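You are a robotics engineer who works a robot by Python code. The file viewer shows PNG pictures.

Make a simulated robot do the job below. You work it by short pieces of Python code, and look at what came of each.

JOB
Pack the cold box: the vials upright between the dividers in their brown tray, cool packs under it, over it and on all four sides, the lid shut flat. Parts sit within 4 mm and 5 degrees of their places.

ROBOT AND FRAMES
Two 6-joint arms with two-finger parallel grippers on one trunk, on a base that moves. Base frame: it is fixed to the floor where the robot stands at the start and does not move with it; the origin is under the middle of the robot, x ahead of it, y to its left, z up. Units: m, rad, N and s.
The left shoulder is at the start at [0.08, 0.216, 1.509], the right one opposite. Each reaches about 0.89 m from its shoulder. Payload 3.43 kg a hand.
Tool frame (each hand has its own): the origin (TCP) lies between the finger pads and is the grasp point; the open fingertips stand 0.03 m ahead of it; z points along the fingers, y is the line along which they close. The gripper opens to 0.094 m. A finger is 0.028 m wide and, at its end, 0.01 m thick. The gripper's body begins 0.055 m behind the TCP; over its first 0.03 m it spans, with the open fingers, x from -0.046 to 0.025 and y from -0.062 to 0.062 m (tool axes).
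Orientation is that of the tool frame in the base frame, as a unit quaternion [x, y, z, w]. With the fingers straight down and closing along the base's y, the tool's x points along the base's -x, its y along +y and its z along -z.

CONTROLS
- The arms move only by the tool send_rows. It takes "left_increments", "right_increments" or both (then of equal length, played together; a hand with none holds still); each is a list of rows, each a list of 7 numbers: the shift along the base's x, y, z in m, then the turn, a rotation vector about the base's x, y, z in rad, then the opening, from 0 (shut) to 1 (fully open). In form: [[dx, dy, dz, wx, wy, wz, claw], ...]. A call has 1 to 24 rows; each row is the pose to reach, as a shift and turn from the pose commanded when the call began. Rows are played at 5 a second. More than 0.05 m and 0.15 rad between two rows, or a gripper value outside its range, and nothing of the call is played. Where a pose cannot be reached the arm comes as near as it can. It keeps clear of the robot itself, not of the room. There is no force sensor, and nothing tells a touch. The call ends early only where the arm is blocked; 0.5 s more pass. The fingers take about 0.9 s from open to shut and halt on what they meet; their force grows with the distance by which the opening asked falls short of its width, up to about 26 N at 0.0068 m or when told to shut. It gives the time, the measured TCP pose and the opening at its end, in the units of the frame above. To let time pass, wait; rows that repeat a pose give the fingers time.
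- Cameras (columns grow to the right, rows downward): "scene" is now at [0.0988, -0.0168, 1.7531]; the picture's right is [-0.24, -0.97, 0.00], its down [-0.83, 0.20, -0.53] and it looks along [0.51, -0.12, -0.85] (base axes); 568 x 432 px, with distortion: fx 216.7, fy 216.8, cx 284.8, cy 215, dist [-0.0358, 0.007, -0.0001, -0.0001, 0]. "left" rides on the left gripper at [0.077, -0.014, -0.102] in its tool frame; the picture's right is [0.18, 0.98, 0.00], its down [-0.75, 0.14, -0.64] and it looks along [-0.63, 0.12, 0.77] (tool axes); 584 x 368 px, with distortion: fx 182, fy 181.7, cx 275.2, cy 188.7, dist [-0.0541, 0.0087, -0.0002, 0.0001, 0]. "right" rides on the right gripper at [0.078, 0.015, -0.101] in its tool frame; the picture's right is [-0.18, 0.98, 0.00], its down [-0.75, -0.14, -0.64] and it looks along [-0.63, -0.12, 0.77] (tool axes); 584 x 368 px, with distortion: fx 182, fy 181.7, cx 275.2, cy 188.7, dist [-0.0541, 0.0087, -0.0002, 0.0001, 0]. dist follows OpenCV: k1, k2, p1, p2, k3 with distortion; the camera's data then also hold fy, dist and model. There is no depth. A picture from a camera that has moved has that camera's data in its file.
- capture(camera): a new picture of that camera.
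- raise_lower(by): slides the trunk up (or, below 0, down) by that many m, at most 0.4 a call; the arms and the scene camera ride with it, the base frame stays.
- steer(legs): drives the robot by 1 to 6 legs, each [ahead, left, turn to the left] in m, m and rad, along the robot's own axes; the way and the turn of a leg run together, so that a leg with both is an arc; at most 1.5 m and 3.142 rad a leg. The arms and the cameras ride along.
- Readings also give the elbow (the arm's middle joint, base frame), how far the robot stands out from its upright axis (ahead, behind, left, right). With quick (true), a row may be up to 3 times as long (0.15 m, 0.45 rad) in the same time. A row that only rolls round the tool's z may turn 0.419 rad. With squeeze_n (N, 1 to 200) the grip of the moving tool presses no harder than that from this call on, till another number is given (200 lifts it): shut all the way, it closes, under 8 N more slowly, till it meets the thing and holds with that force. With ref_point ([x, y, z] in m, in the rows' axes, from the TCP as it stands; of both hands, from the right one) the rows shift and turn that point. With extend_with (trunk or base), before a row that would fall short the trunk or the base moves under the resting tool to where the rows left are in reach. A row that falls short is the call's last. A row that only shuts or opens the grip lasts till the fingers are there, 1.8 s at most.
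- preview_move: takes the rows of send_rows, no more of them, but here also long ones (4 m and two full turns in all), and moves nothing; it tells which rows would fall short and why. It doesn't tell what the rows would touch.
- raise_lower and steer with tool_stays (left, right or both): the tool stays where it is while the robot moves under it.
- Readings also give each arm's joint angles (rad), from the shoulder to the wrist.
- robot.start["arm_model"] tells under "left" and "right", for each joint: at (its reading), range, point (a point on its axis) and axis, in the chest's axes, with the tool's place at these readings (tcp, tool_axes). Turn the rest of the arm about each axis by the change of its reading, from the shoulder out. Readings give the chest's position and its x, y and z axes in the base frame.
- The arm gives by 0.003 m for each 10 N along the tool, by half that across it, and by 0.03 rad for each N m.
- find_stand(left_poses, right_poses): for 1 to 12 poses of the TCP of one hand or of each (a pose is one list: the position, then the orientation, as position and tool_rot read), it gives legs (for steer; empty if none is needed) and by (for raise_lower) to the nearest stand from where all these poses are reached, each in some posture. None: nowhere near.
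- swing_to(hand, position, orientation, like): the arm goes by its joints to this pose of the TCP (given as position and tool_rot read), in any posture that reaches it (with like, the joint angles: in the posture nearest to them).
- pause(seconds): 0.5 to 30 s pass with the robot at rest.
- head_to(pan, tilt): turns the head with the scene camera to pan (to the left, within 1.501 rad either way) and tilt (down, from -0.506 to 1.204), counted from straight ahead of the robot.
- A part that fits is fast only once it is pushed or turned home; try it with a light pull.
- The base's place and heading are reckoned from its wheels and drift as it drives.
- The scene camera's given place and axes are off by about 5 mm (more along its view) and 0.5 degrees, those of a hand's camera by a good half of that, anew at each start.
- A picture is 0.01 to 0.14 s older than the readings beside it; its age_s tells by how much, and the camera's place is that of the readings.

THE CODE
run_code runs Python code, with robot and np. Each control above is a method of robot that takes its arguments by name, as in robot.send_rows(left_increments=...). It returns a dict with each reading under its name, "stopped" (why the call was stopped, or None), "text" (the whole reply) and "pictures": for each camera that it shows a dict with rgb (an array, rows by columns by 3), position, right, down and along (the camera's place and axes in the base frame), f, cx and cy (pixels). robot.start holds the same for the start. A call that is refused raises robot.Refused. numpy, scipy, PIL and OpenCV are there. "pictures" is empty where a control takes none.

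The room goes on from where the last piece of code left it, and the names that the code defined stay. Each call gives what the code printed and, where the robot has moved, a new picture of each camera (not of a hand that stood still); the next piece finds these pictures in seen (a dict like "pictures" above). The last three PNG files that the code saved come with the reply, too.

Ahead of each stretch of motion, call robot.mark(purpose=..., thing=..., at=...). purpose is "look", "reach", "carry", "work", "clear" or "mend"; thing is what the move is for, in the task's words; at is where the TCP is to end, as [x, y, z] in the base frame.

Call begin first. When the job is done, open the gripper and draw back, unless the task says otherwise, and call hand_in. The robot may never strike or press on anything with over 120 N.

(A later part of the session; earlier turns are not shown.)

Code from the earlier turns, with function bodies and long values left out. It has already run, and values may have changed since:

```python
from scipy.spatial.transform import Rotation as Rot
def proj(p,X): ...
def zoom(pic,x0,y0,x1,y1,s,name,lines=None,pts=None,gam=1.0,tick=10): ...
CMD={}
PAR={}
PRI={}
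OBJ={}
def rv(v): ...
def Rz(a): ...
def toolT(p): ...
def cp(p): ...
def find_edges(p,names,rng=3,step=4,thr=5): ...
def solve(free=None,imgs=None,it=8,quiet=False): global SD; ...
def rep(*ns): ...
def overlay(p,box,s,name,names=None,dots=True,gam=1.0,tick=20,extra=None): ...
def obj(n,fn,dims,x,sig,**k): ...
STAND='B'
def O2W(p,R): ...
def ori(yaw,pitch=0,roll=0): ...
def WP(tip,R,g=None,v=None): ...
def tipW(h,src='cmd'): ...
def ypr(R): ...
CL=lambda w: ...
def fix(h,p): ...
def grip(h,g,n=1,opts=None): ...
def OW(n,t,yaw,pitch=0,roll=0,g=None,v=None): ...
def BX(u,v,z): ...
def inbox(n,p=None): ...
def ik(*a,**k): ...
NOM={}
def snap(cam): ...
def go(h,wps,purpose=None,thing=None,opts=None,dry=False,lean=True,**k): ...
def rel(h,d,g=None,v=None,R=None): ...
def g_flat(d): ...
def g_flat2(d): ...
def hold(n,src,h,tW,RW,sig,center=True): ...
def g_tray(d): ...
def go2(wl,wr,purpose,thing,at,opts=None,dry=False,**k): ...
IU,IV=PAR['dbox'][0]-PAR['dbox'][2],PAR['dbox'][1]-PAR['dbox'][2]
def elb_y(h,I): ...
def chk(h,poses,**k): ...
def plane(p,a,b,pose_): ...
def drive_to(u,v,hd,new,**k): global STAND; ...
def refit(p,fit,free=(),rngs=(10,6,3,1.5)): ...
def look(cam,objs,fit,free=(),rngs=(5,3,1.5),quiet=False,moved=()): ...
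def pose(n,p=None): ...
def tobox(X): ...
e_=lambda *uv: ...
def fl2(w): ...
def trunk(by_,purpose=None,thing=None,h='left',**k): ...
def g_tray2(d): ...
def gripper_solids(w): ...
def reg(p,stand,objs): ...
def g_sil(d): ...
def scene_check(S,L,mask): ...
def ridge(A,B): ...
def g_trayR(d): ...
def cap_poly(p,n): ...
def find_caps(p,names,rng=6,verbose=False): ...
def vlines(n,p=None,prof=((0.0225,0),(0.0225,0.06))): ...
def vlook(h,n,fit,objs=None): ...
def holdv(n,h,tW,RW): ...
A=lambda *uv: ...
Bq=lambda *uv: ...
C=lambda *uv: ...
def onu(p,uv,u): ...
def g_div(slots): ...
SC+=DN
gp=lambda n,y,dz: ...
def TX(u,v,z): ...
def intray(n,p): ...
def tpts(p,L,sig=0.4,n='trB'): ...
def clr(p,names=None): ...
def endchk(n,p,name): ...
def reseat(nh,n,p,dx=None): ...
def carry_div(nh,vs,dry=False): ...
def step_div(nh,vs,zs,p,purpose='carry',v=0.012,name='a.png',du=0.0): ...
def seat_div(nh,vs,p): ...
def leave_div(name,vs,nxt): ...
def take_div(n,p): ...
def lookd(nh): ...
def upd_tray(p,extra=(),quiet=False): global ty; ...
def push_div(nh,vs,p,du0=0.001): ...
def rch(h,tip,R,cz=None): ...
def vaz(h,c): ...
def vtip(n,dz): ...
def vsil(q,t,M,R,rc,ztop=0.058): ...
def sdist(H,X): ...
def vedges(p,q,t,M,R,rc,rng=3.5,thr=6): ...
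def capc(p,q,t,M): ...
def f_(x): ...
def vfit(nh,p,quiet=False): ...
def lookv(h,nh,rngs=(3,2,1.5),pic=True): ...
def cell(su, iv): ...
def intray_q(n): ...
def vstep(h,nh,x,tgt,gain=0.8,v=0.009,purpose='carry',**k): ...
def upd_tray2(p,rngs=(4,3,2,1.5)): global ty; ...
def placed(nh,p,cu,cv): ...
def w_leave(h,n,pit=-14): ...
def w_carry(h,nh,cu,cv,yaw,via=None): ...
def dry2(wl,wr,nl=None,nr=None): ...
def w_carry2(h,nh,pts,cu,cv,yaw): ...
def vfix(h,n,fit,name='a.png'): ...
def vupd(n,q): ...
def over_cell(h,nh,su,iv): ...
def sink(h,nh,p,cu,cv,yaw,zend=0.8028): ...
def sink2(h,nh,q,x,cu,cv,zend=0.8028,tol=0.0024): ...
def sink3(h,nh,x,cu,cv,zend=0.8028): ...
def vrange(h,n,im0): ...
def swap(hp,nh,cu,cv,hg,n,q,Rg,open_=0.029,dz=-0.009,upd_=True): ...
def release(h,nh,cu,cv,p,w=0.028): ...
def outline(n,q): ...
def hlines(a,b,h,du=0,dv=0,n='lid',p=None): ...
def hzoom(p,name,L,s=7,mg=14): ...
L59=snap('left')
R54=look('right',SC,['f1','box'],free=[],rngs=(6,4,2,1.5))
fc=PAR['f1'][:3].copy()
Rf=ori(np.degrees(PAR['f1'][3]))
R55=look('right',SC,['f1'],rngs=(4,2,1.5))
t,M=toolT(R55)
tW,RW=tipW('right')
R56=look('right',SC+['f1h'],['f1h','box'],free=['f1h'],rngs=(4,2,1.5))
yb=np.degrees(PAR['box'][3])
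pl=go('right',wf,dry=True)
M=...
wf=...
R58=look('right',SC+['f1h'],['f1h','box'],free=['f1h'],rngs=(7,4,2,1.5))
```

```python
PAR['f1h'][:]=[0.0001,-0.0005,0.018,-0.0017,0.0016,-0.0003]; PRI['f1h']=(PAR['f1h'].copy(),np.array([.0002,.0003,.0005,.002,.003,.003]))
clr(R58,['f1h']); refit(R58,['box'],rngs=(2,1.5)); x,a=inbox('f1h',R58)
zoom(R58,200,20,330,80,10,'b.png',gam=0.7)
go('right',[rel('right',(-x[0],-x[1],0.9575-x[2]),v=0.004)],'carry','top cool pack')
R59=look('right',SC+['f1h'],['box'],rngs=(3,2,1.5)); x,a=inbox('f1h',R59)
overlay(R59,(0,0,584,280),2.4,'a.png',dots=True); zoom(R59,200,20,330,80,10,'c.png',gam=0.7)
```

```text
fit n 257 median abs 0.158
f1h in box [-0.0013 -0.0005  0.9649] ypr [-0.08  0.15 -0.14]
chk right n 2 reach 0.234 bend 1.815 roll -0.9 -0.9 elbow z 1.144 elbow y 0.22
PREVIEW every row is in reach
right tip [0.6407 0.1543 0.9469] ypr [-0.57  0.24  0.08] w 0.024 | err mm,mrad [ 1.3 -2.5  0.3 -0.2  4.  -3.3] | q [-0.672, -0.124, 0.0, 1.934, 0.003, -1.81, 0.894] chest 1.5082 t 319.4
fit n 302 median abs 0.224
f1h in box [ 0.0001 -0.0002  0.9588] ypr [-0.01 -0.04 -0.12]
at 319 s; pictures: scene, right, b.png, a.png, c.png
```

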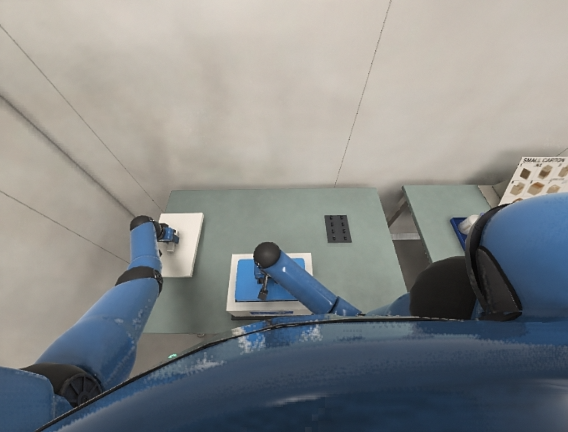

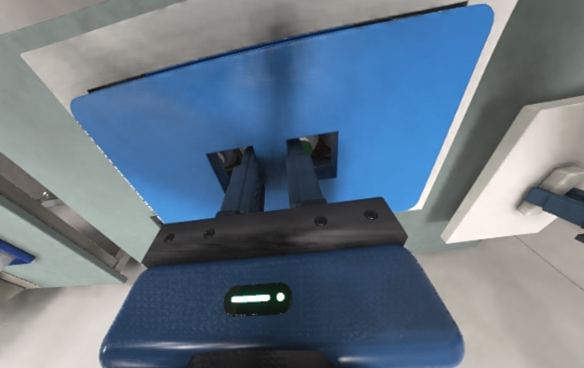

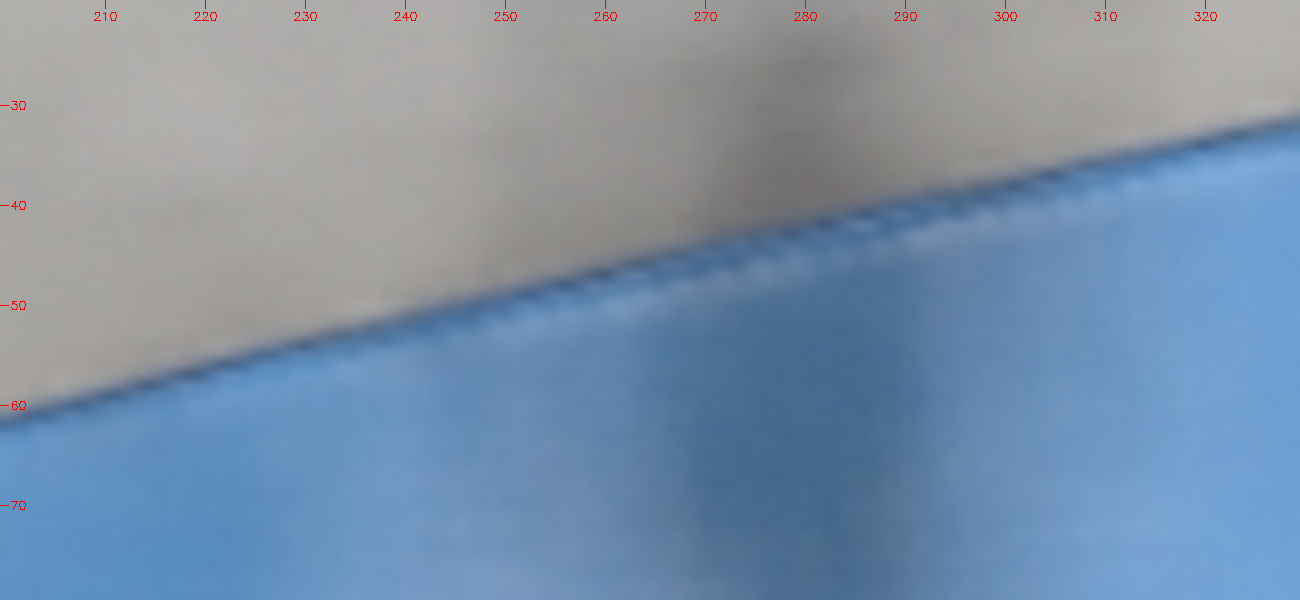

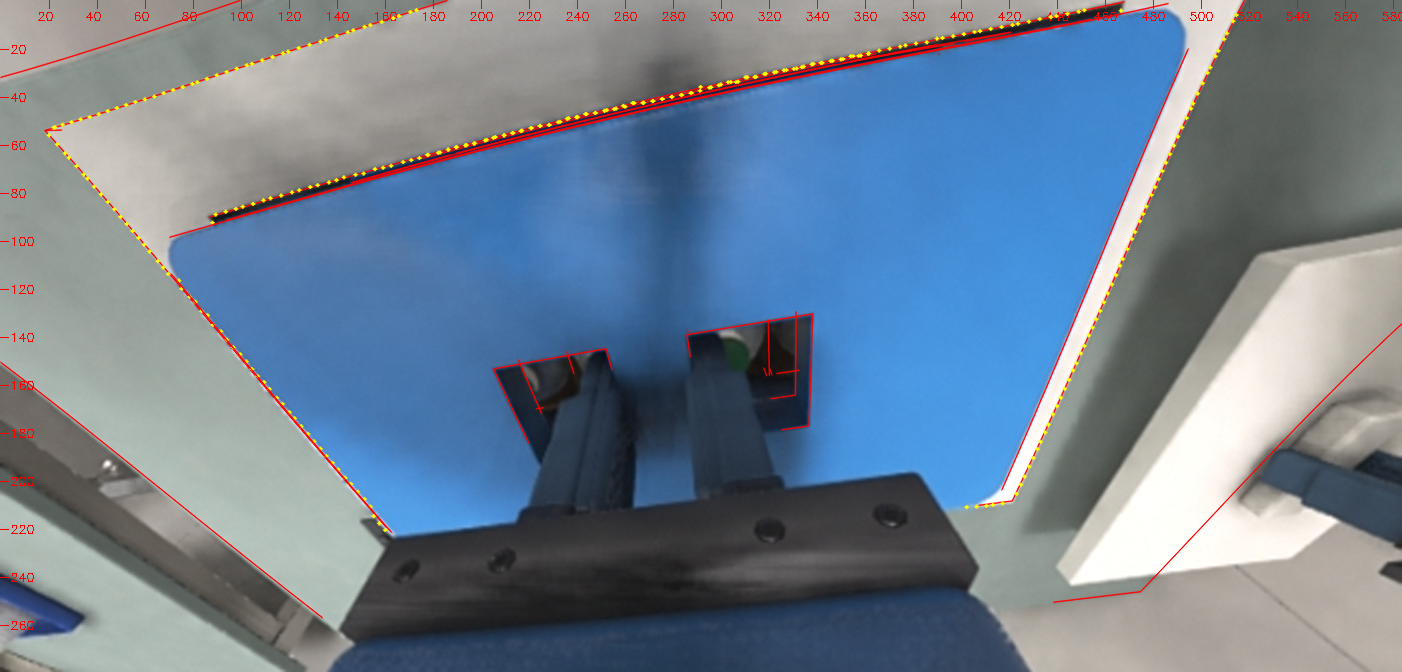

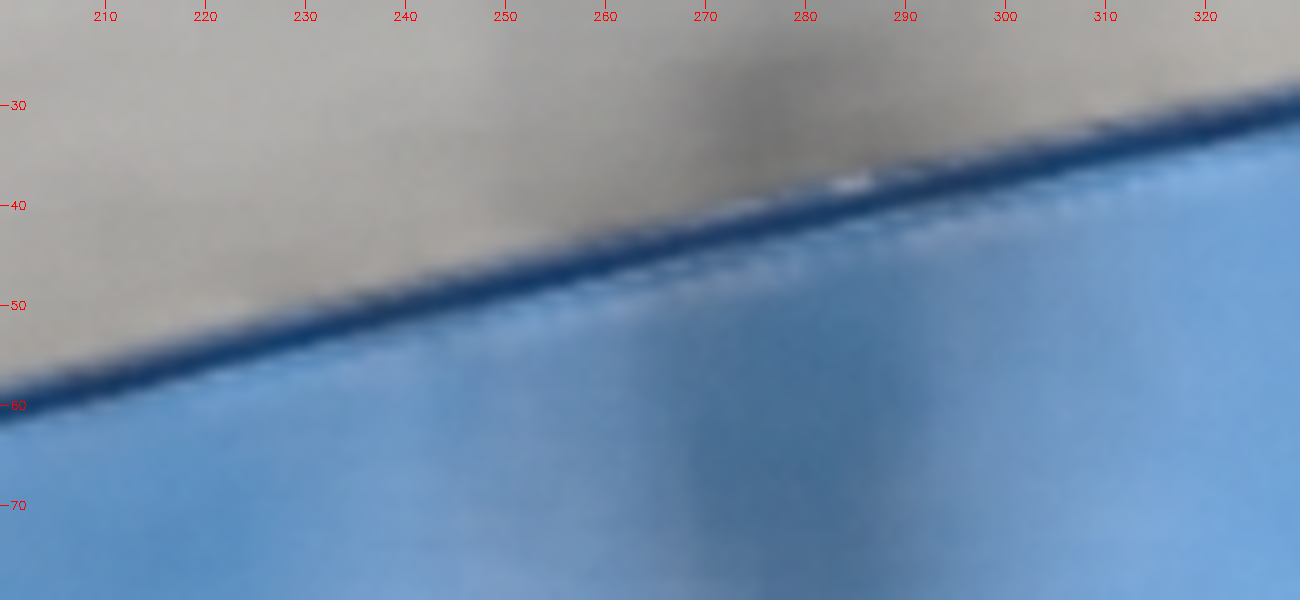

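```python
go('right',[rel('right',(0.0002,0.0002,0.943-x[2]),v=0.005)],'carry','top cool pack')
R60=look('right',SC+['f1h'],['box','f1h'],free=['f1h'],rngs=(3,2,1.5)); x,a=inbox('f1h',R60); rep('f1h')
if abs(x[2]-0.943)<0.003 and abs(a[1:]).max()<0.8:
    go('right',[rel('right',(-0.5*x[0],-0.5*x[1],0.9185-x[2]),v=0.008)],'carry','top cool pack')
    R60=look('right',SC+['f1h'],['box','f1h'],free=['f1h'],rngs=(3,2,1.5)); x,a=inbox('f1h',R60); rep('f1h')
overlay(R60,(0,0,584,280),2.4,'a.png',dots=True)
```

```text
chk right n 5 reach 0.222 bend 1.796 roll -0.9 -0.9 elbow z 1.144 elbow y 0.22
PREVIEW every row is in reach
right tip [0.6427 0.1546 0.9298] ypr [-0.57  0.23 -0.04] w 0.024 | err mm,mrad [ 3.1 -2.4 -1.  -2.2  3.7 -3.3] | q [-0.67, -0.127, 0.0, 1.885, 0.003, -1.759, 0.892] chest 1.5082 t 320.6
fit n 616 median abs 0.147
f1h in box [-0.0018 -0.0024  0.9419] ypr [-0.01  0.45  0.5 ]
f1h [-0.     -0.0006  0.018  -0.0021  0.0002  0.0011] sd mm [0.  0.1 0.1 0.7 1.  1.8]
chk right n 4 reach 0.203 bend 1.739 roll -0.9 -0.9 elbow z 1.144 elbow y 0.22
PREVIEW every row is in reach
right tip [0.6422 0.1542 0.9086] ypr [-0.57  0.11 -0.02] w 0.024 | err mm,mrad [ 1.7 -4.   1.3 -1.9  1.7 -3.3] | q [-0.67, -0.126, 0.0, 1.815, 0.002, -1.689, 0.892] chest 1.5083 t 321.7
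fit n 702 median abs 0.206
f1h in box [-0.0017 -0.0001  0.9201] ypr [-0.02  0.26  0.06]
f1h [ 0.0001 -0.0005  0.0179 -0.0017  0.0018  0.0007] sd mm [0.  0.1 0.1 0.7 1.  1.9]
at 322 s; pictures: scene, right, a.png
```

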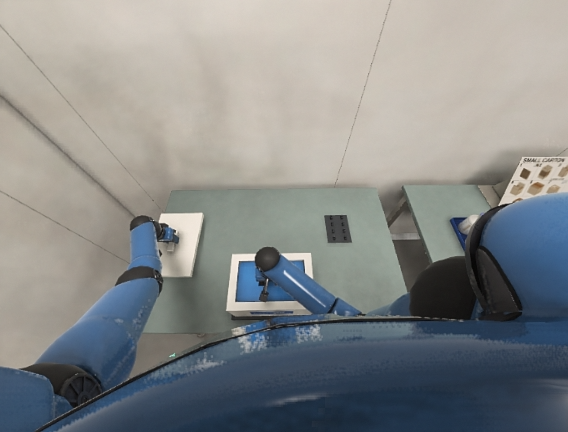

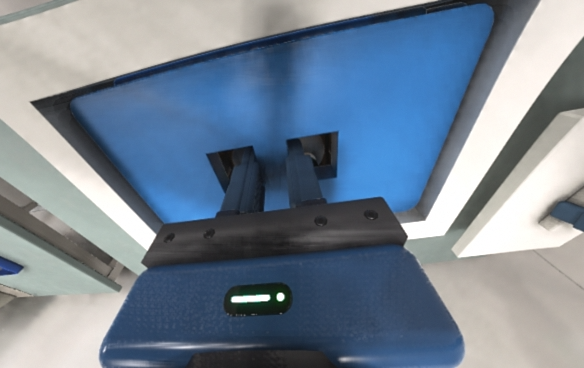

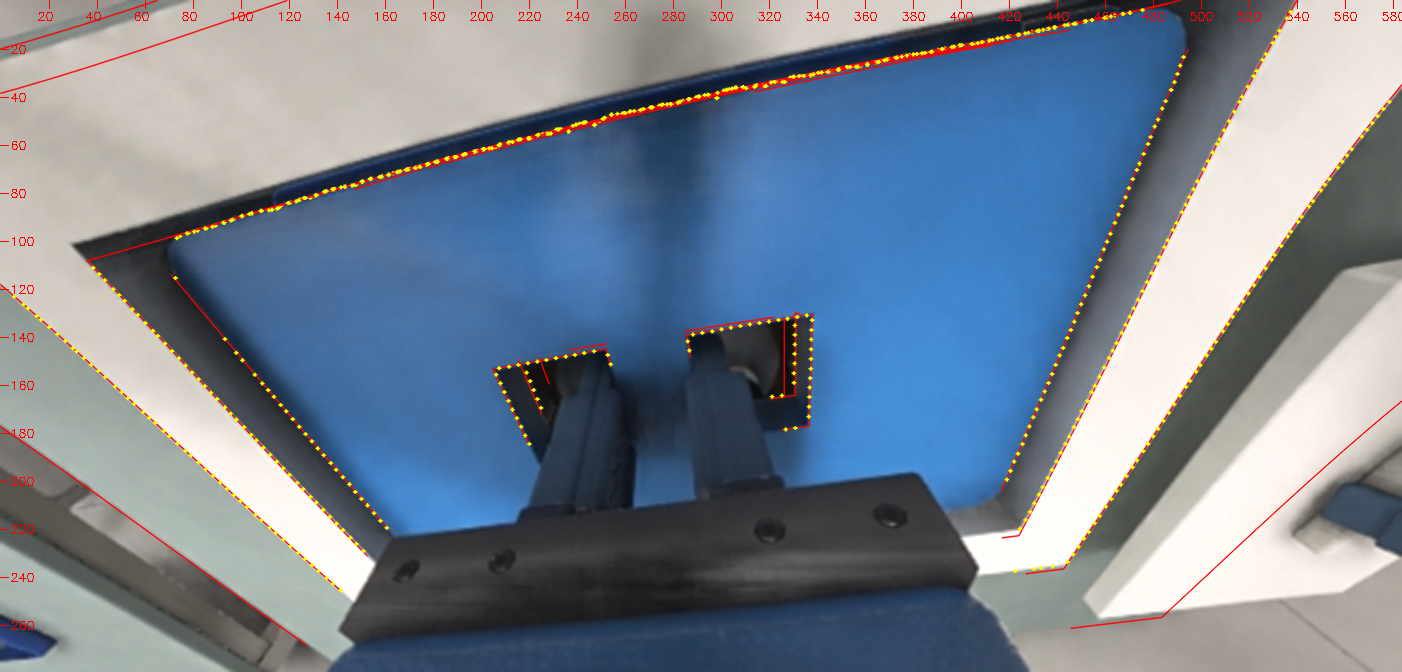

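```python
PAR['im%d'%R60['id']][:]=PAR['im%d'%R59['id']]; clr(R60,['box'])
tpts(R60,[((-IU,-IV,0.1841),(30.5,101.3))],sig=0.1,n='box'); solve(free=['im%d'%R60['id']],imgs=[R60['id']],quiet=True)
refit(R60,['box'],rngs=(3,2,1.5)); x,a=inbox('f1h',R60)
overlay(R60,(0,0,584,280),2.4,'a.png',dots=True)
```

```text
fit n 677 median abs 0.221
f1h in box [ 0.002  -0.0005  0.9203] ypr [-0.05  0.4   0.08]
at 322 s; pictures: a.png
```

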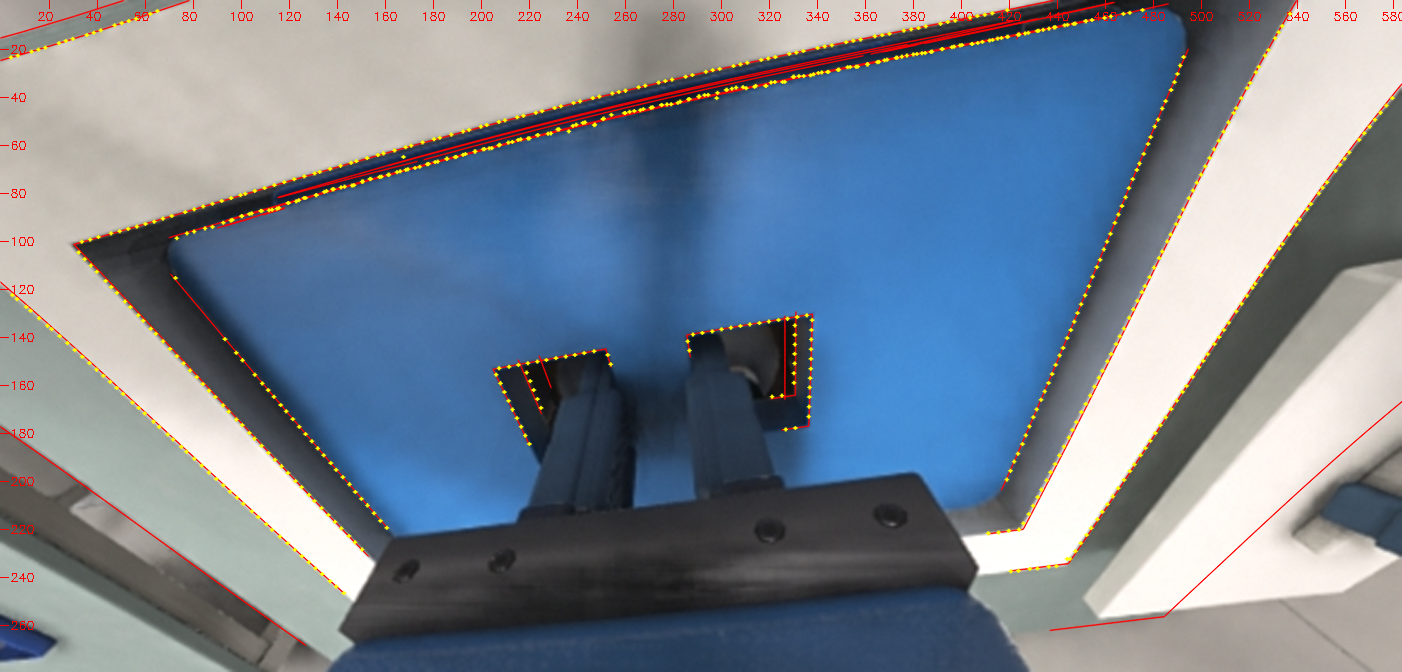

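```python
tc_,Mc_=NOM['right']
def vcam(tip,R):
    c=np.array(tip)-0.03*R[:,2]; q=dict(cp(R60)); Mw=R@Mc_; q['position']=c+R@tc_; q['right'],q['down'],q['along']=Mw[:,0],Mw[:,1],Mw[:,2]; return q
t,M=toolT(R60); q0=vcam(t+0.03*M[:,2],M); print(proj(q0,BX(-IU,-IV,0.934)),proj(cp(R60),BX(-IU,-IV,0.934)))
K=[BX(-0.104,-0.156,0.934),BX(0.104,-0.156,0.934),BX(-0.104,-0.156,0.97),BX(0.104,-0.156,0.97),BX(0.104,0.156,0.97),BX(-0.104,0.156,0.97)]
for tip in [(0.76,-0.15,0.97),(0.78,-0.12,0.97),(0.80,-0.12,0.96),(0.74,-0.14,0.99)]:
    for yw,pt in [(45,-20),(60,-25),(60,-35),(75,-30)]:
        R_=ori(yw,pt); q=vcam(tip,R_); w_=WP(tip,R_); i_=ik('right',w_[0],w_[1])
        print(tip,yw,pt,rch('right',tip,R_),i_['q3'],np.round(q['position'],2),np.round(proj(q,np.array(K))).astype(int).tolist())
```

```text
[[ 37.5651 108.6334]] [[ 30.4996 101.3095]]
(0.76, -0.15, 0.97) 45 -20 r0.257 b1.70 az-0.66 ey0.197 roll1.16 2.02 [ 0.67 -0.22  1.07] [[873, -92], [375, 169], [1355, -183], [385, 193], [451, 226], [637, 182]]
(0.76, -0.15, 0.97) 60 -25 r0.238 b1.78 az-0.73 ey0.207 roll1.46 1.94 [ 0.68 -0.25  1.06] [[572, 92], [348, 176], [612, 121], [355, 198], [390, 227], [496, 205]]
(0.76, -0.15, 0.97) 60 -35 r0.222 b1.77 az-0.85 ey0.206 roll1.56 1.88 [ 0.68 -0.26  1.03] [[581, 83], [346, 161], [608, 118], [351, 184], [383, 203], [485, 183]]
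(0.76, -0.15, 0.97) 75 -30 r0.210 b1.90 az-0.78 ey0.227 roll1.73 1.83 [ 0.71 -0.28  1.04] [[485, 138], [322, 177], [500, 163], [327, 199], [343, 223], [421, 210]]
(0.78, -0.12, 0.97) 45 -20 r0.252 b1.66 az-0.53 ey0.203 roll1.05 2.0 [ 0.69 -0.19  1.07] [[2332, -972], [377, 152], [8933, -3535], [389, 178], [459, 221], [693, 167]]
(0.78, -0.12, 0.97) 60 -25 r0.235 b1.74 az-0.62 ey0.211 roll1.36 1.93 [ 0.7  -0.22  1.06] [[672, 35], [355, 162], [776, 58], [363, 187], [397, 224], [514, 199]]
(0.78, -0.12, 0.97) 60 -35 r0.221 b1.71 az-0.73 ey0.207 roll1.46 1.88 [ 0.7  -0.23  1.03] [[711, 21], [354, 150], [787, 61], [360, 176], [390, 200], [502, 178]]
(0.78, -0.12, 0.97) 75 -30 r0.208 b1.84 az-0.67 ey0.228 roll1.63 1.82 [ 0.73 -0.25  1.04] [[525, 117], [333, 166], [545, 145], [338, 190], [349, 220], [434, 207]]
(0.8, -0.12, 0.96) 45 -20 r0.232 b1.63 az-0.51 ey0.213 roll1.04 1.92 [ 0.71 -0.19  1.06] [[13772, -7074], [398, 149], [165539, -67641], [413, 177], [474, 223], [787, 162]]
(0.8, -0.12, 0.96) 60 -25 r0.215 b1.70 az-0.59 ey0.221 roll1.35 1.85 [ 0.72 -0.22  1.05] [[846, -15], [374, 162], [1134, -15], [384, 189], [408, 226], [533, 201]]
(0.8, -0.12, 0.96) 60 -35 r0.202 b1.67 az-0.70 ey0.219 roll1.46 1.8 [ 0.72 -0.23  1.02] [[932, -38], [372, 151], [1138, 0], [380, 179], [400, 202], [519, 180]]
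(0.8, -0.12, 0.96) 75 -30 r0.188 b1.80 az-0.64 ey0.239 roll1.63 1.74 [ 0.75 -0.25  1.03] [[557, 118], [349, 169], [583, 148], [356, 194], [357, 223], [445, 209]]
(0.74, -0.14, 0.99) 45 -20 r0.287 b1.75 az-0.65 ey0.185 roll1.14 2.13 [ 0.65 -0.21  1.09] [[640, -16], [353, 163], [761, -16], [361, 184], [435, 220], [592, 175]]
(0.74, -0.14, 0.99) 60 -25 r0.268 b1.84 az-0.74 ey0.195 roll1.44 2.06 [ 0.66 -0.24  1.08] [[525, 85], [330, 167], [554, 111], [335, 188], [379, 221], [479, 198]]
(0.74, -0.14, 0.99) 60 -35 r0.251 b1.83 az-0.86 ey0.190 roll1.53 1.99 [ 0.66 -0.25  1.05] [[536, 73], [328, 152], [557, 105], [332, 174], [373, 197], [470, 177]]
(0.74, -0.14, 0.99) 75 -30 r0.240 b1.96 az-0.78 ey0.214 roll1.70 1.95 [ 0.69 -0.27  1.06] [[463, 125], [307, 167], [476, 149], [310, 187], [334, 217], [412, 204]]
at 322 s; pictures: none, as the robot has not moved
```

```python
tpts(L59,[((-0.049+0.0005,0,0),(291.0,97.2)),((0.049-0.001,0,0.0197-0.001),(268.0,203.4))],sig=0.3,n='lidh')
solve(free=['lidh'],imgs=[L59['id']]); rep('lidh')
robot.mark(purpose='clear',thing='top cool pack',at=[float(x) for x in CMD['right'][0]+[0,0,0.06]])
grip('right',CL(0.044)); fix('right',R60)
obj('f1p',OBJ['f1h']['fn'],OBJ['f1h']['dims'],np.r_[BX(0.0018,-0.0004,0.9203),PAR['box'][3],0,0],[.002,.002,.002,.01,.01,.01]); SC.append('f1p')
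t0_,M0_=tipW('right')
wr=[WP(t0_+[0,0,0.025],M0_,None,0.02),WP(t0_+[0.004,-0.008,0.058],M0_),WP((0.715,0.0,0.975),ori(28,-15)),WP((0.78,-0.15,0.97),ori(68,-35))]
yl=yb-90
wl=[OW('lidh',(0.835,0.595,0.89),-2,v=0.025),OW('lidh',(0.79,0.545,0.975),-18),OW('lidh',(0.745,0.43,0.998),-52),OW('lidh',(0.675,0.25,0.998),-84),OW('lidh',BX(0.003,0.015,0.992),yl,v=0.03),OW('lidh',BX(0,0,0.982),yl,v=0.012)]
dry2(wl,wr,'lidh',None)
```

```text
fit n 125 median abs 0.049
lidh [0.0015 0.0008 0.0422 0.0001 0.0085 0.005 ] sd mm [0.2 0.2 0.2 1.7 2.3 2.5]
right tip [0.6433 0.1553 0.9077] ypr [-0.45  0.3   0.42] w 0.044 | err mm,mrad [ 2.8 -2.8  0.4  5.7  4.9 -1.3] | q [-0.665, -0.129, 0.0, 1.813, 0.007, -1.679, 0.887] chest 1.5082 t 322.4
fix right [-0.6 -2.3  0.8] [-0.05  0.35  0.1 ]
[0.842 0.601 0.854] [ -1. -12.   0.] | [0.64  0.156 0.92 ] [-0.  0.  0.] |  0.49
[0.837 0.597 0.878] [ -2. -12.   0.] | [0.642 0.153 0.945] [-0.  0.  0.] |  0.48
[0.827 0.586 0.905] [ -5. -12.   0.] | [0.651 0.134 0.966] [ 2. -1.  0.] |  0.49
[0.811 0.568 0.935] [-11. -12.   0.] | [0.666 0.102 0.969] [ 8. -4.  1.] |  0.49
[0.795 0.55  0.964] [-16. -12.   0.] | [0.682 0.069 0.971] [14. -8.  1.] |  0.5
[0.783 0.528 0.978] [-23. -12.   0.] | [0.697 0.037 0.973] [ 21. -11.   1.] |  0.5
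[0.774 0.503 0.983] [-30. -12.   0.] | [0.712 0.005 0.974] [ 27. -15.   0.] |  0.51
[0.764 0.479 0.988] [-38. -12.   0.] | [ 0.725 -0.021  0.974] [ 33. -18.   1.] |  0.51
[0.755 0.454 0.993] [-45. -12.   0.] | [ 0.735 -0.045  0.973] [ 39. -21.   2.] |  0.51
[0.744 0.427 0.997] [-52. -12.   0.] | [ 0.746 -0.068  0.972] [ 45. -24.   2.] |  0.51
[0.731 0.393 0.998] [-59. -12.   0.] | [ 0.756 -0.092  0.972] [ 52. -27.   2.] |  0.5
[0.716 0.356 0.998] [-65. -12.   0.] | [ 0.766 -0.116  0.971] [ 58. -31.   1.] |  0.5
[0.702 0.319 0.998] [-72. -12.   0.] | [ 0.776 -0.14   0.97 ] [ 65. -34.   0.] |  0.49
[0.688 0.282 0.998] [-78. -12.   0.] | [ 0.78 -0.15  0.97] [ 68. -35.   0.] |  0.47
[0.674 0.248 0.998] [-84. -12.   0.] | [ 0.78 -0.15  0.97] [ 68. -35.   0.] |  0.44
[0.662 0.22  0.996] [-86. -12.   0.] | [ 0.78 -0.15  0.97] [ 68. -35.   0.] |  0.41
[0.651 0.193 0.994] [-89. -12.   0.] | [ 0.78 -0.15  0.97] [ 68. -35.   0.] |  0.39
[0.642 0.171 0.99 ] [-90. -12.   0.] | [ 0.78 -0.15  0.97] [ 68. -35.   0.] |  0.37
[0.639 0.16  0.985] [-90. -12.   0.] | [ 0.78 -0.15  0.97] [ 68. -35.   0.] |  0.36
[0.638 0.156 0.982] [-90. -12.   0.] | [ 0.78 -0.15  0.97] [ 68. -35.   0.] |  0.36
chk left n 20 reach 0.027 bend 1.927 roll -1.27 -0.59 elbow z 1.144 elbow y 0.212
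chk right n 14 reach 0.198 bend 1.846 roll -0.89 1.64 elbow z 1.144 elbow y 0.185
PREVIEW every row is in reach
at 322 s; pictures: scene, right
```

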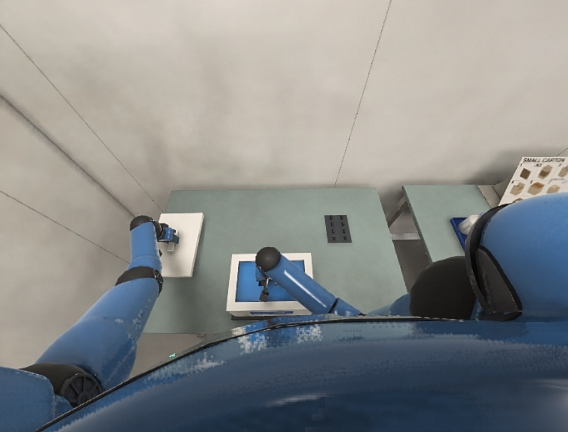

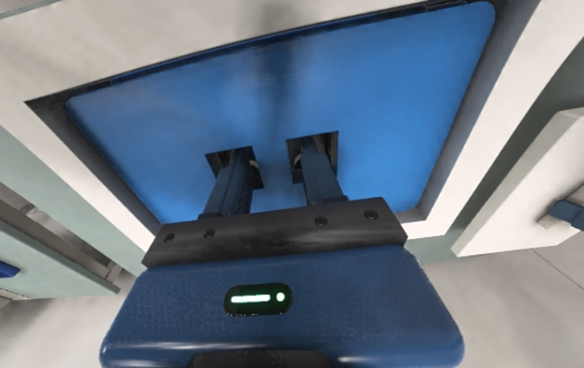

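```python
PAR['lidh'][1]=0.0004; PAR['lidh'][3]=0.0015; PAR['lidh'][4]=0.004
wl=[OW('lidh',(0.835,0.595,0.89),-2,v=0.025),OW('lidh',(0.79,0.545,0.975),-18),OW('lidh',(0.745,0.44,0.998),-52)]
go2(wl,wr,'carry','lid','left')
R61=look('right',SC,['box','f1p'],free=['f1p'],rngs=(6,4,2,1.5)); inbox('f1p'); print(PAR['im%d'%R61['id']])
overlay(R61,(250,0,584,280),4,'a.png',dots=True)
S16=look('scene',SC,['box','f1p','table'],rngs=(4,2,1.5)); print(PAR['im%d'%S16['id']])
overlay(S16,(200,230,330,330),9,'b.png',dots=True)
```

```text
chk left n 11 reach 0.026 bend 1.891 roll -1.21 -0.6 elbow z 1.153 elbow y 0.228
chk right n 14 reach 0.198 bend 1.846 roll -0.89 1.64 elbow z 1.144 elbow y 0.185
PREVIEW every row is in reach
left tip [0.7521 0.4386 1.0139] ypr [-52.09 -12.45   0.45] w 0.0271 | err mm,mrad [ 8.1 -2.   3.7  0.3 -5.  -2.2] | q [0.159, 0.131, 0.0, 1.845, 0.216, -1.897, -1.201] chest 1.5073 t 325.7
right tip [ 0.7805 -0.1499  0.9696] ypr [ 68.16 -35.07  -0.1 ] w 0.044 | err mm,mrad [ 0.5  0.1 -0.4  0.6 -1.7  1.9] | q [0.801, -0.038, 0.0, 1.78, 0.621, -1.829, -1.641] chest 1.5073 t 325.7
fit n 290 median abs 0.16
f1p in box [0.0009 0.0006 0.9196] ypr [ 0.2  -0.11 -0.44]
[-0.0025 -0.0043 -0.0025  0.0001  0.0045  0.0002]
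fit n 309 median abs 0.296
[-0.0014  0.0001  0.0012 -0.0018 -0.0003 -0.0015]
at 326 s; pictures: scene, right, left, a.png, b.png
```

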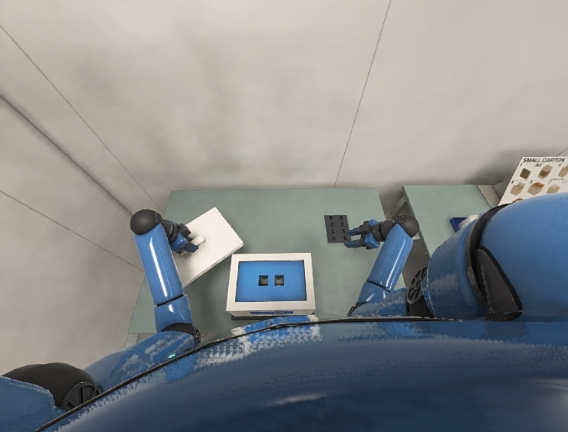

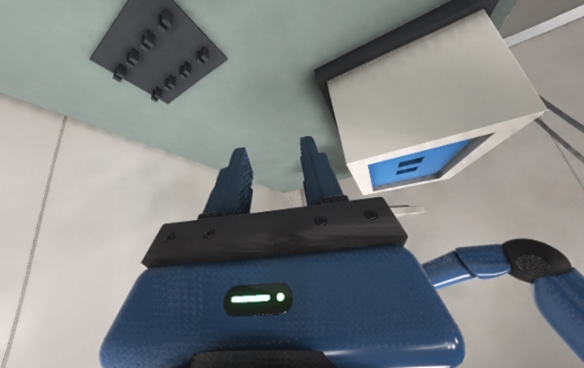

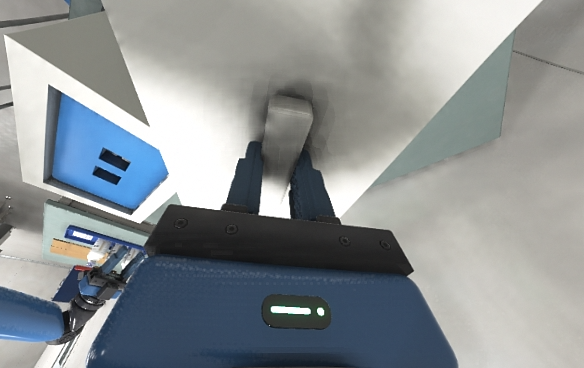

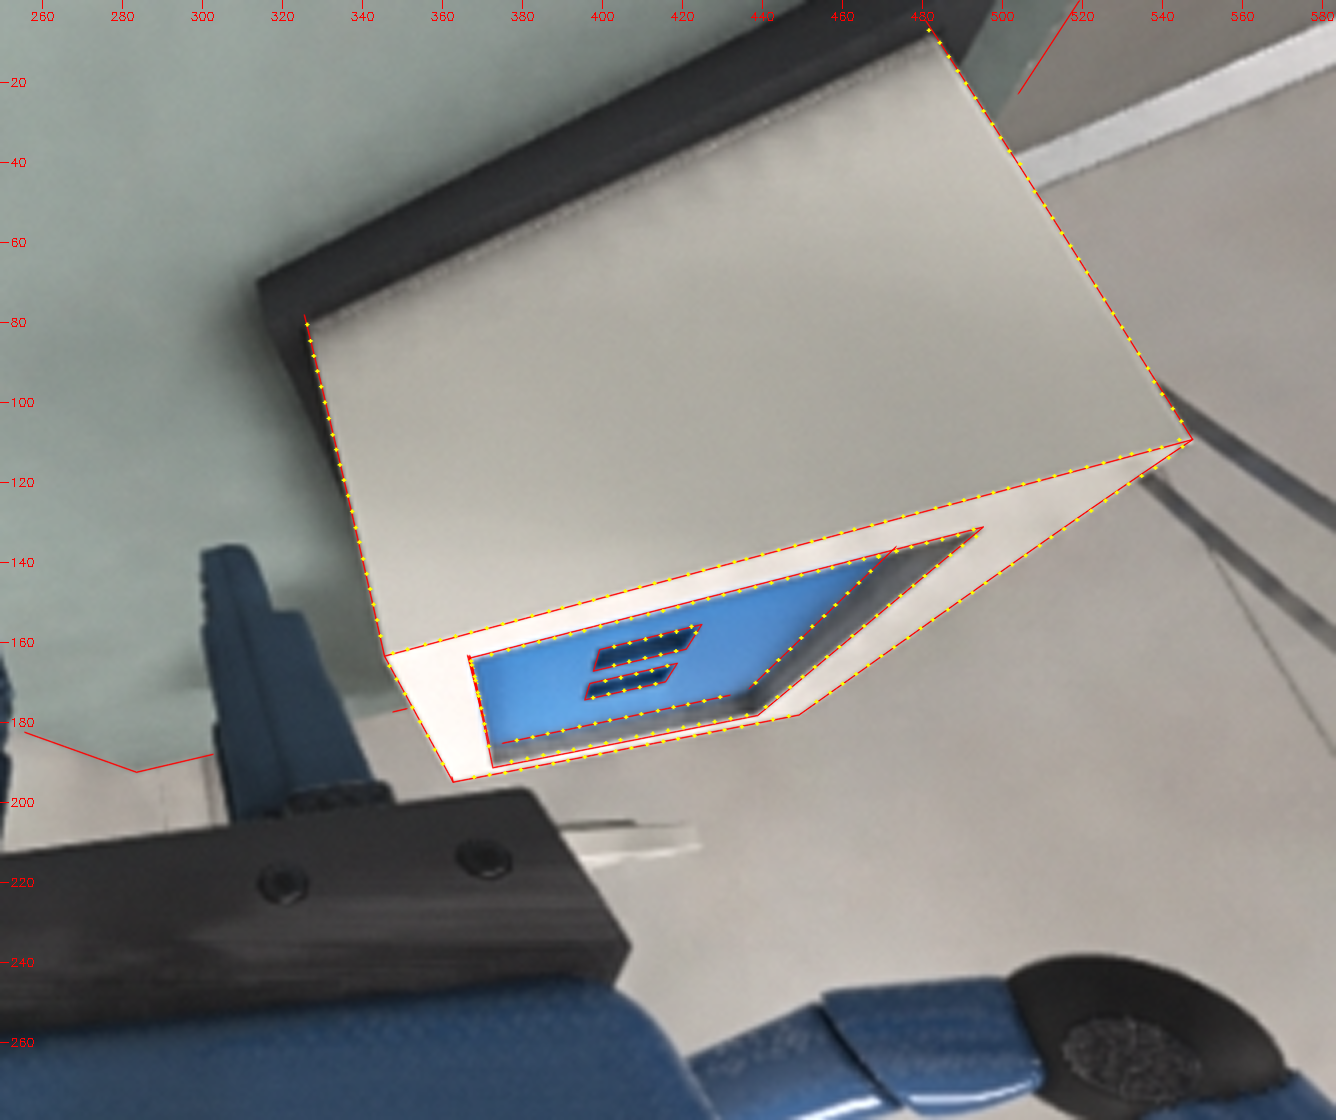

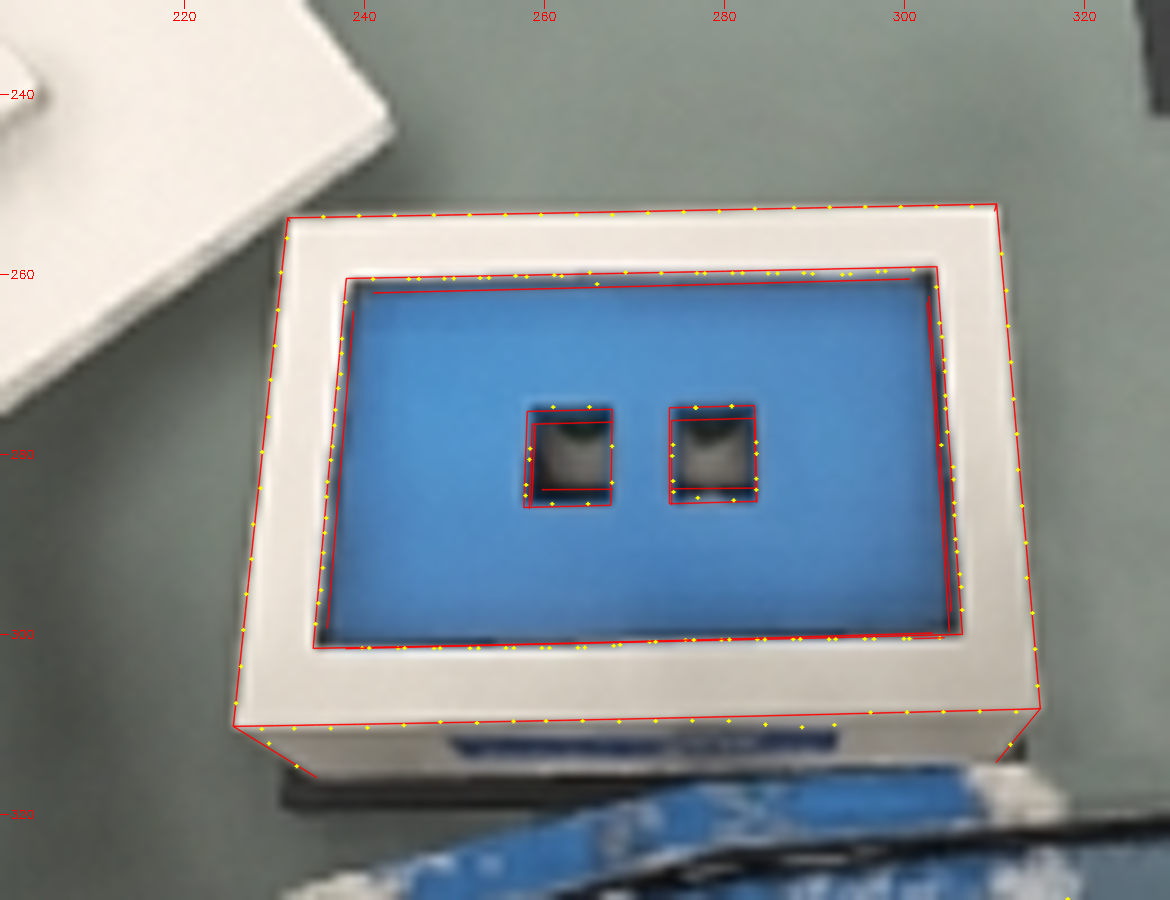

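```python
L60=look('left',SC+['lidh'],['box','f1p','table'],rngs=(6,4,2,1.5)); print(PAR['im%d'%L60['id']])
overlay(L60,(0,0,584,260),2.4,'c.png',dots=True)
fix('left',L60)
go('left',[OW('lidh',(0.675,0.25,0.998),-84),OW('lidh',BX(0.003,0.015,0.992),yl,v=0.03),OW('lidh',BX(0,0,0.981),yl,v=0.012)],'carry','lid')
t,M=tipW('left'); x=PAR['lidh']; c=t-0.03*M[:,2]; Mo=M@Rz(x[3])@rv([x[4],x[5],0])@OBJ['lidh']['R0']; print(c+M@x[:3],np.degrees(Rot.from_matrix(Mo).as_euler('ZYX')))
obj('lidw',OBJ['lidh']['fn'],'dlid',np.r_[BX(0,0,0.981),np.radians(yl),0,0],[.005,.005,.005,.02,.02,.02])
def samecam(cam,ref,objs):
    q=snap(cam); reg(q,STAND,objs); PAR['im%d'%q['id']][:]=PAR['im%d'%ref['id']]; return q
R62=samecam('right',R61,SC+['lidw']); S17=samecam('scene',S16,SC+['lidw'])
overlay(R62,(320,60,584,240),5,'a.png',dots=False); overlay(S17,(200,230,330,330),9,'b.png',dots=False)
```

```text
fit n 370 median abs 0.341
[ 0.0013 -0.0046 -0.0025 -0.     -0.0022 -0.0009]
fix left [3.7 3.1 2.3] [-0.17 -0.11  0.13]
chk left n 11 reach 0.221 bend 1.936 roll -1.27 -1.08 elbow z 1.143 elbow y 0.211
PREVIEW every row is in reach
left tip [0.6407 0.1555 0.9972] ypr [-90.17 -12.41   0.5 ] w 0.0271 | err mm,mrad [ 3.1 -1.4  3.9 -2.2 -5.   1.5] | q [-0.646, -0.091, 0.0, 2.04, 0.199, -1.847, -1.077] chest 1.5073 t 328.2
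[0.638  0.1557 0.981 ] [-90.2851   0.       0.    ]
at 328 s; pictures: scene, left, c.png, a.png, b.png
```

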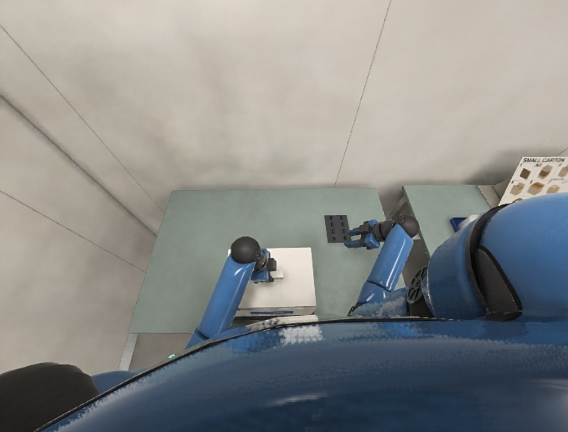

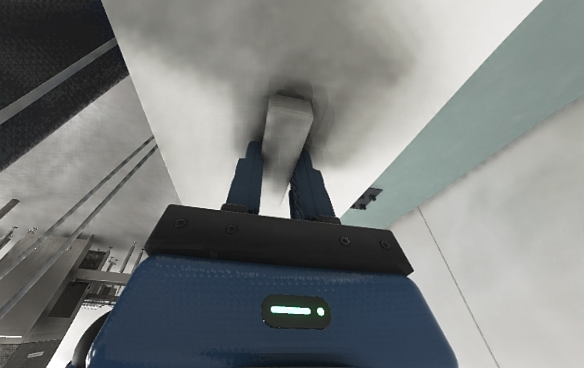

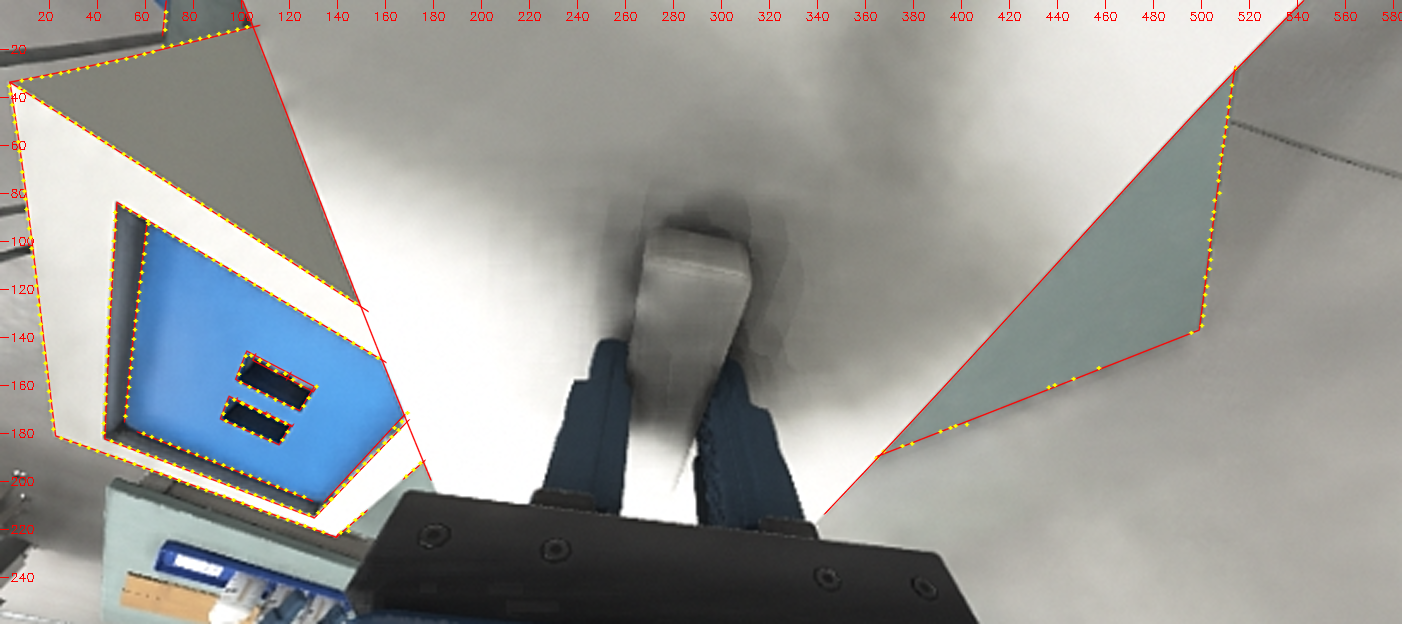

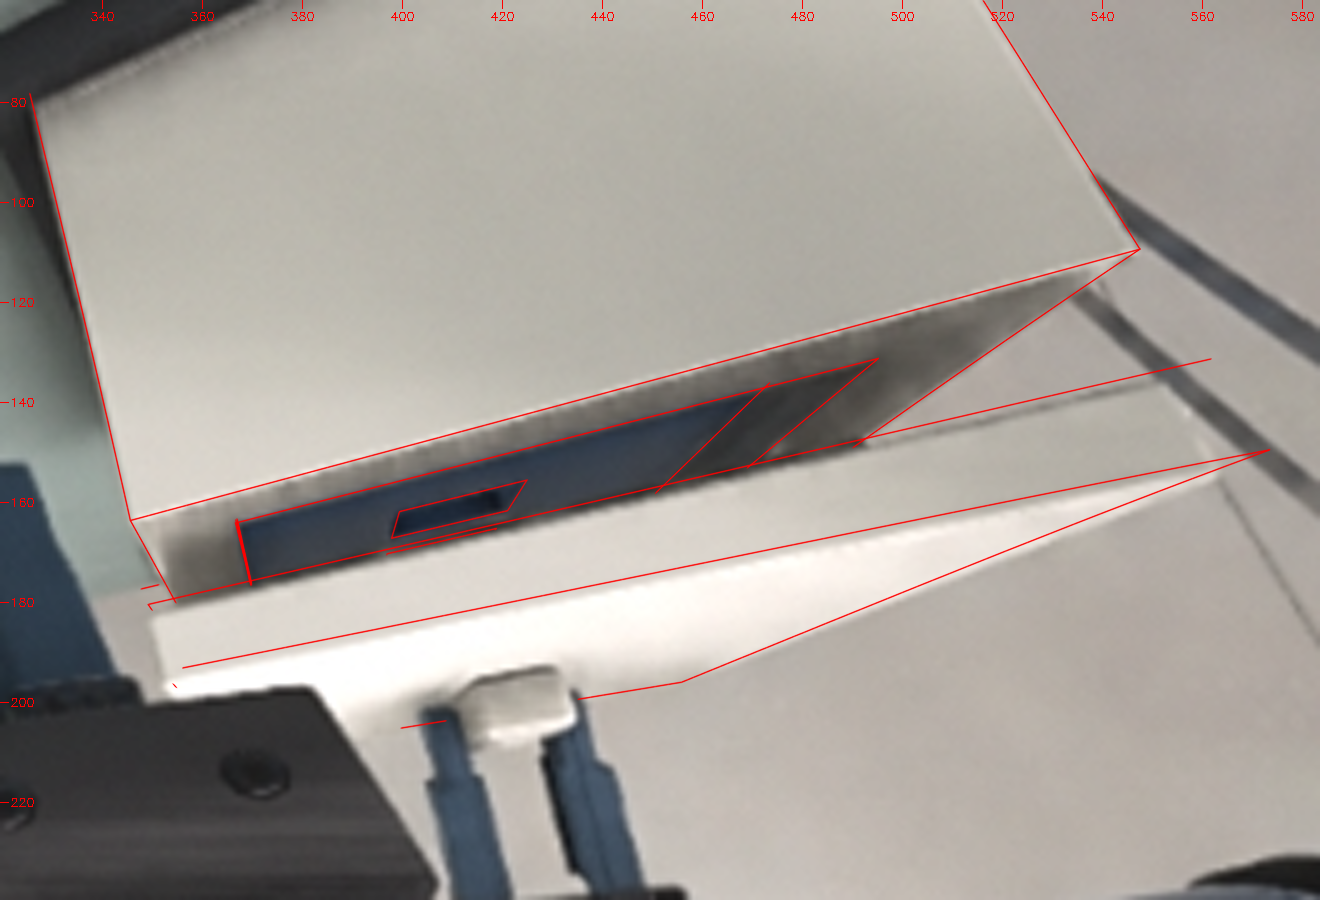

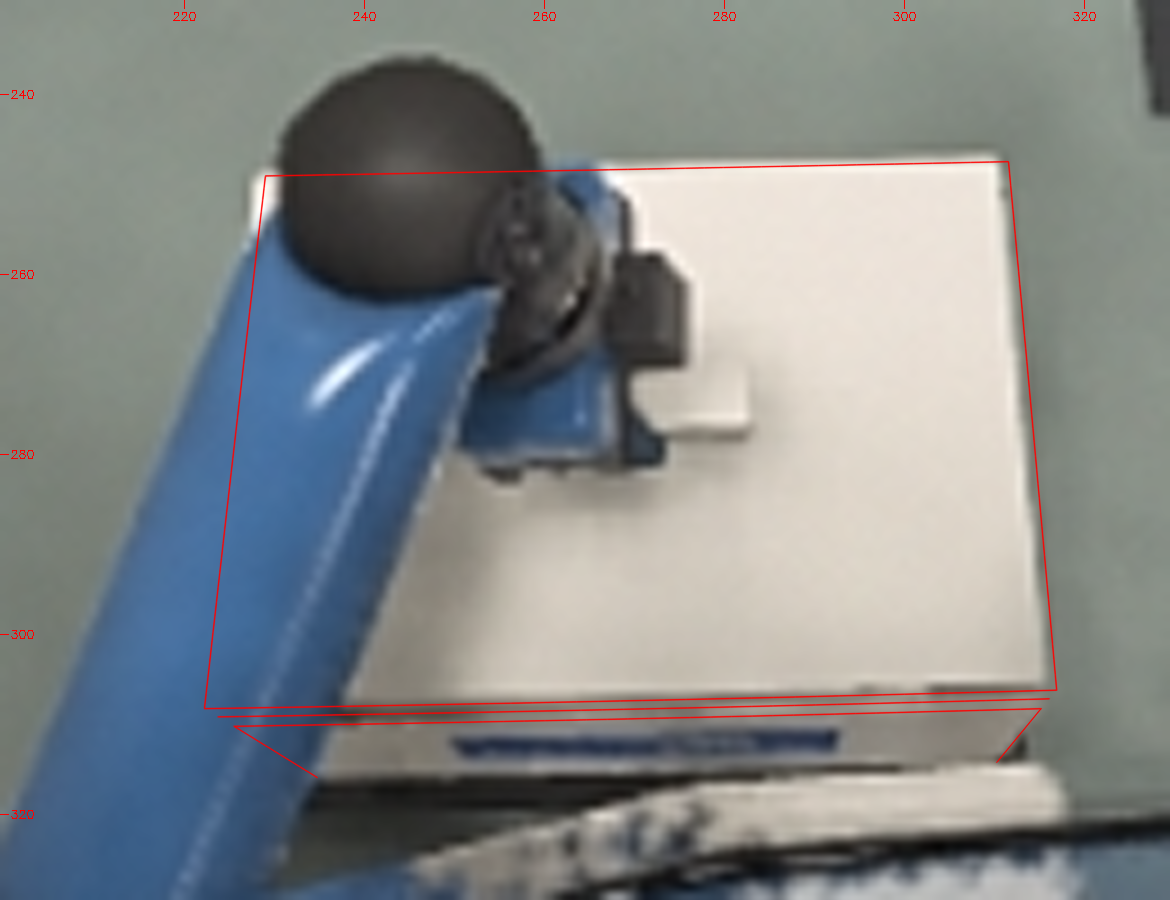

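```python
la,lb,lh=PAR['dlid'][:3]
tpts(R62,[((la,-lb,-lh),(551,136.5)),((la,-lb,0),(563.5,155.5)),((la,lb,-lh),(349.5,183))],sig=0.7,n='lidw')
tpts(S17,[((la,lb,0),(310.5,246.8)),((-la,lb,0),(227.8,248.8)),((la,-lb,0),(315.6,305.7))],sig=0.4,n='lidw')
solve(free=['lidw'],imgs=[R62['id'],S17['id']]); inbox('lidw')
def fitlid(R_,S_,rngs=(2,1.5,1.5)):
    for rng in rngs:
        find_edges(R_,['lidw'],rng=rng); find_edges(S_,['lidw'],rng=min(rng,1.5)); solve(free=['lidw'],imgs=[R_['id'],S_['id']],quiet=rng!=rngs[-1])
    rep('lidw'); x,a=inbox('lidw')
    overlay(R_,(320,60,584,240),5,'a.png',dots=True); overlay(S_,(200,230,330,330),9,'b.png',dots=True); return x,a
x,a=fitlid(R62,S17)
```

```text
fit n 12 median abs 0.943
lidw in box [0.0031 0.0063 0.9806] ypr [-90.18  -0.9    0.09]
fit n 221 median abs 0.393
fit n 221 median abs 0.4
lidw [ 0.6409  0.1608  0.9824 -1.5727 -0.0024 -0.0008] sd mm [0.3 0.4 0.3 3.  2.1 1.9]
lidw in box [0.0029 0.005  0.9824] ypr [-89.82  -0.05  -0.14]
at 328 s; pictures: a.png, b.png
```

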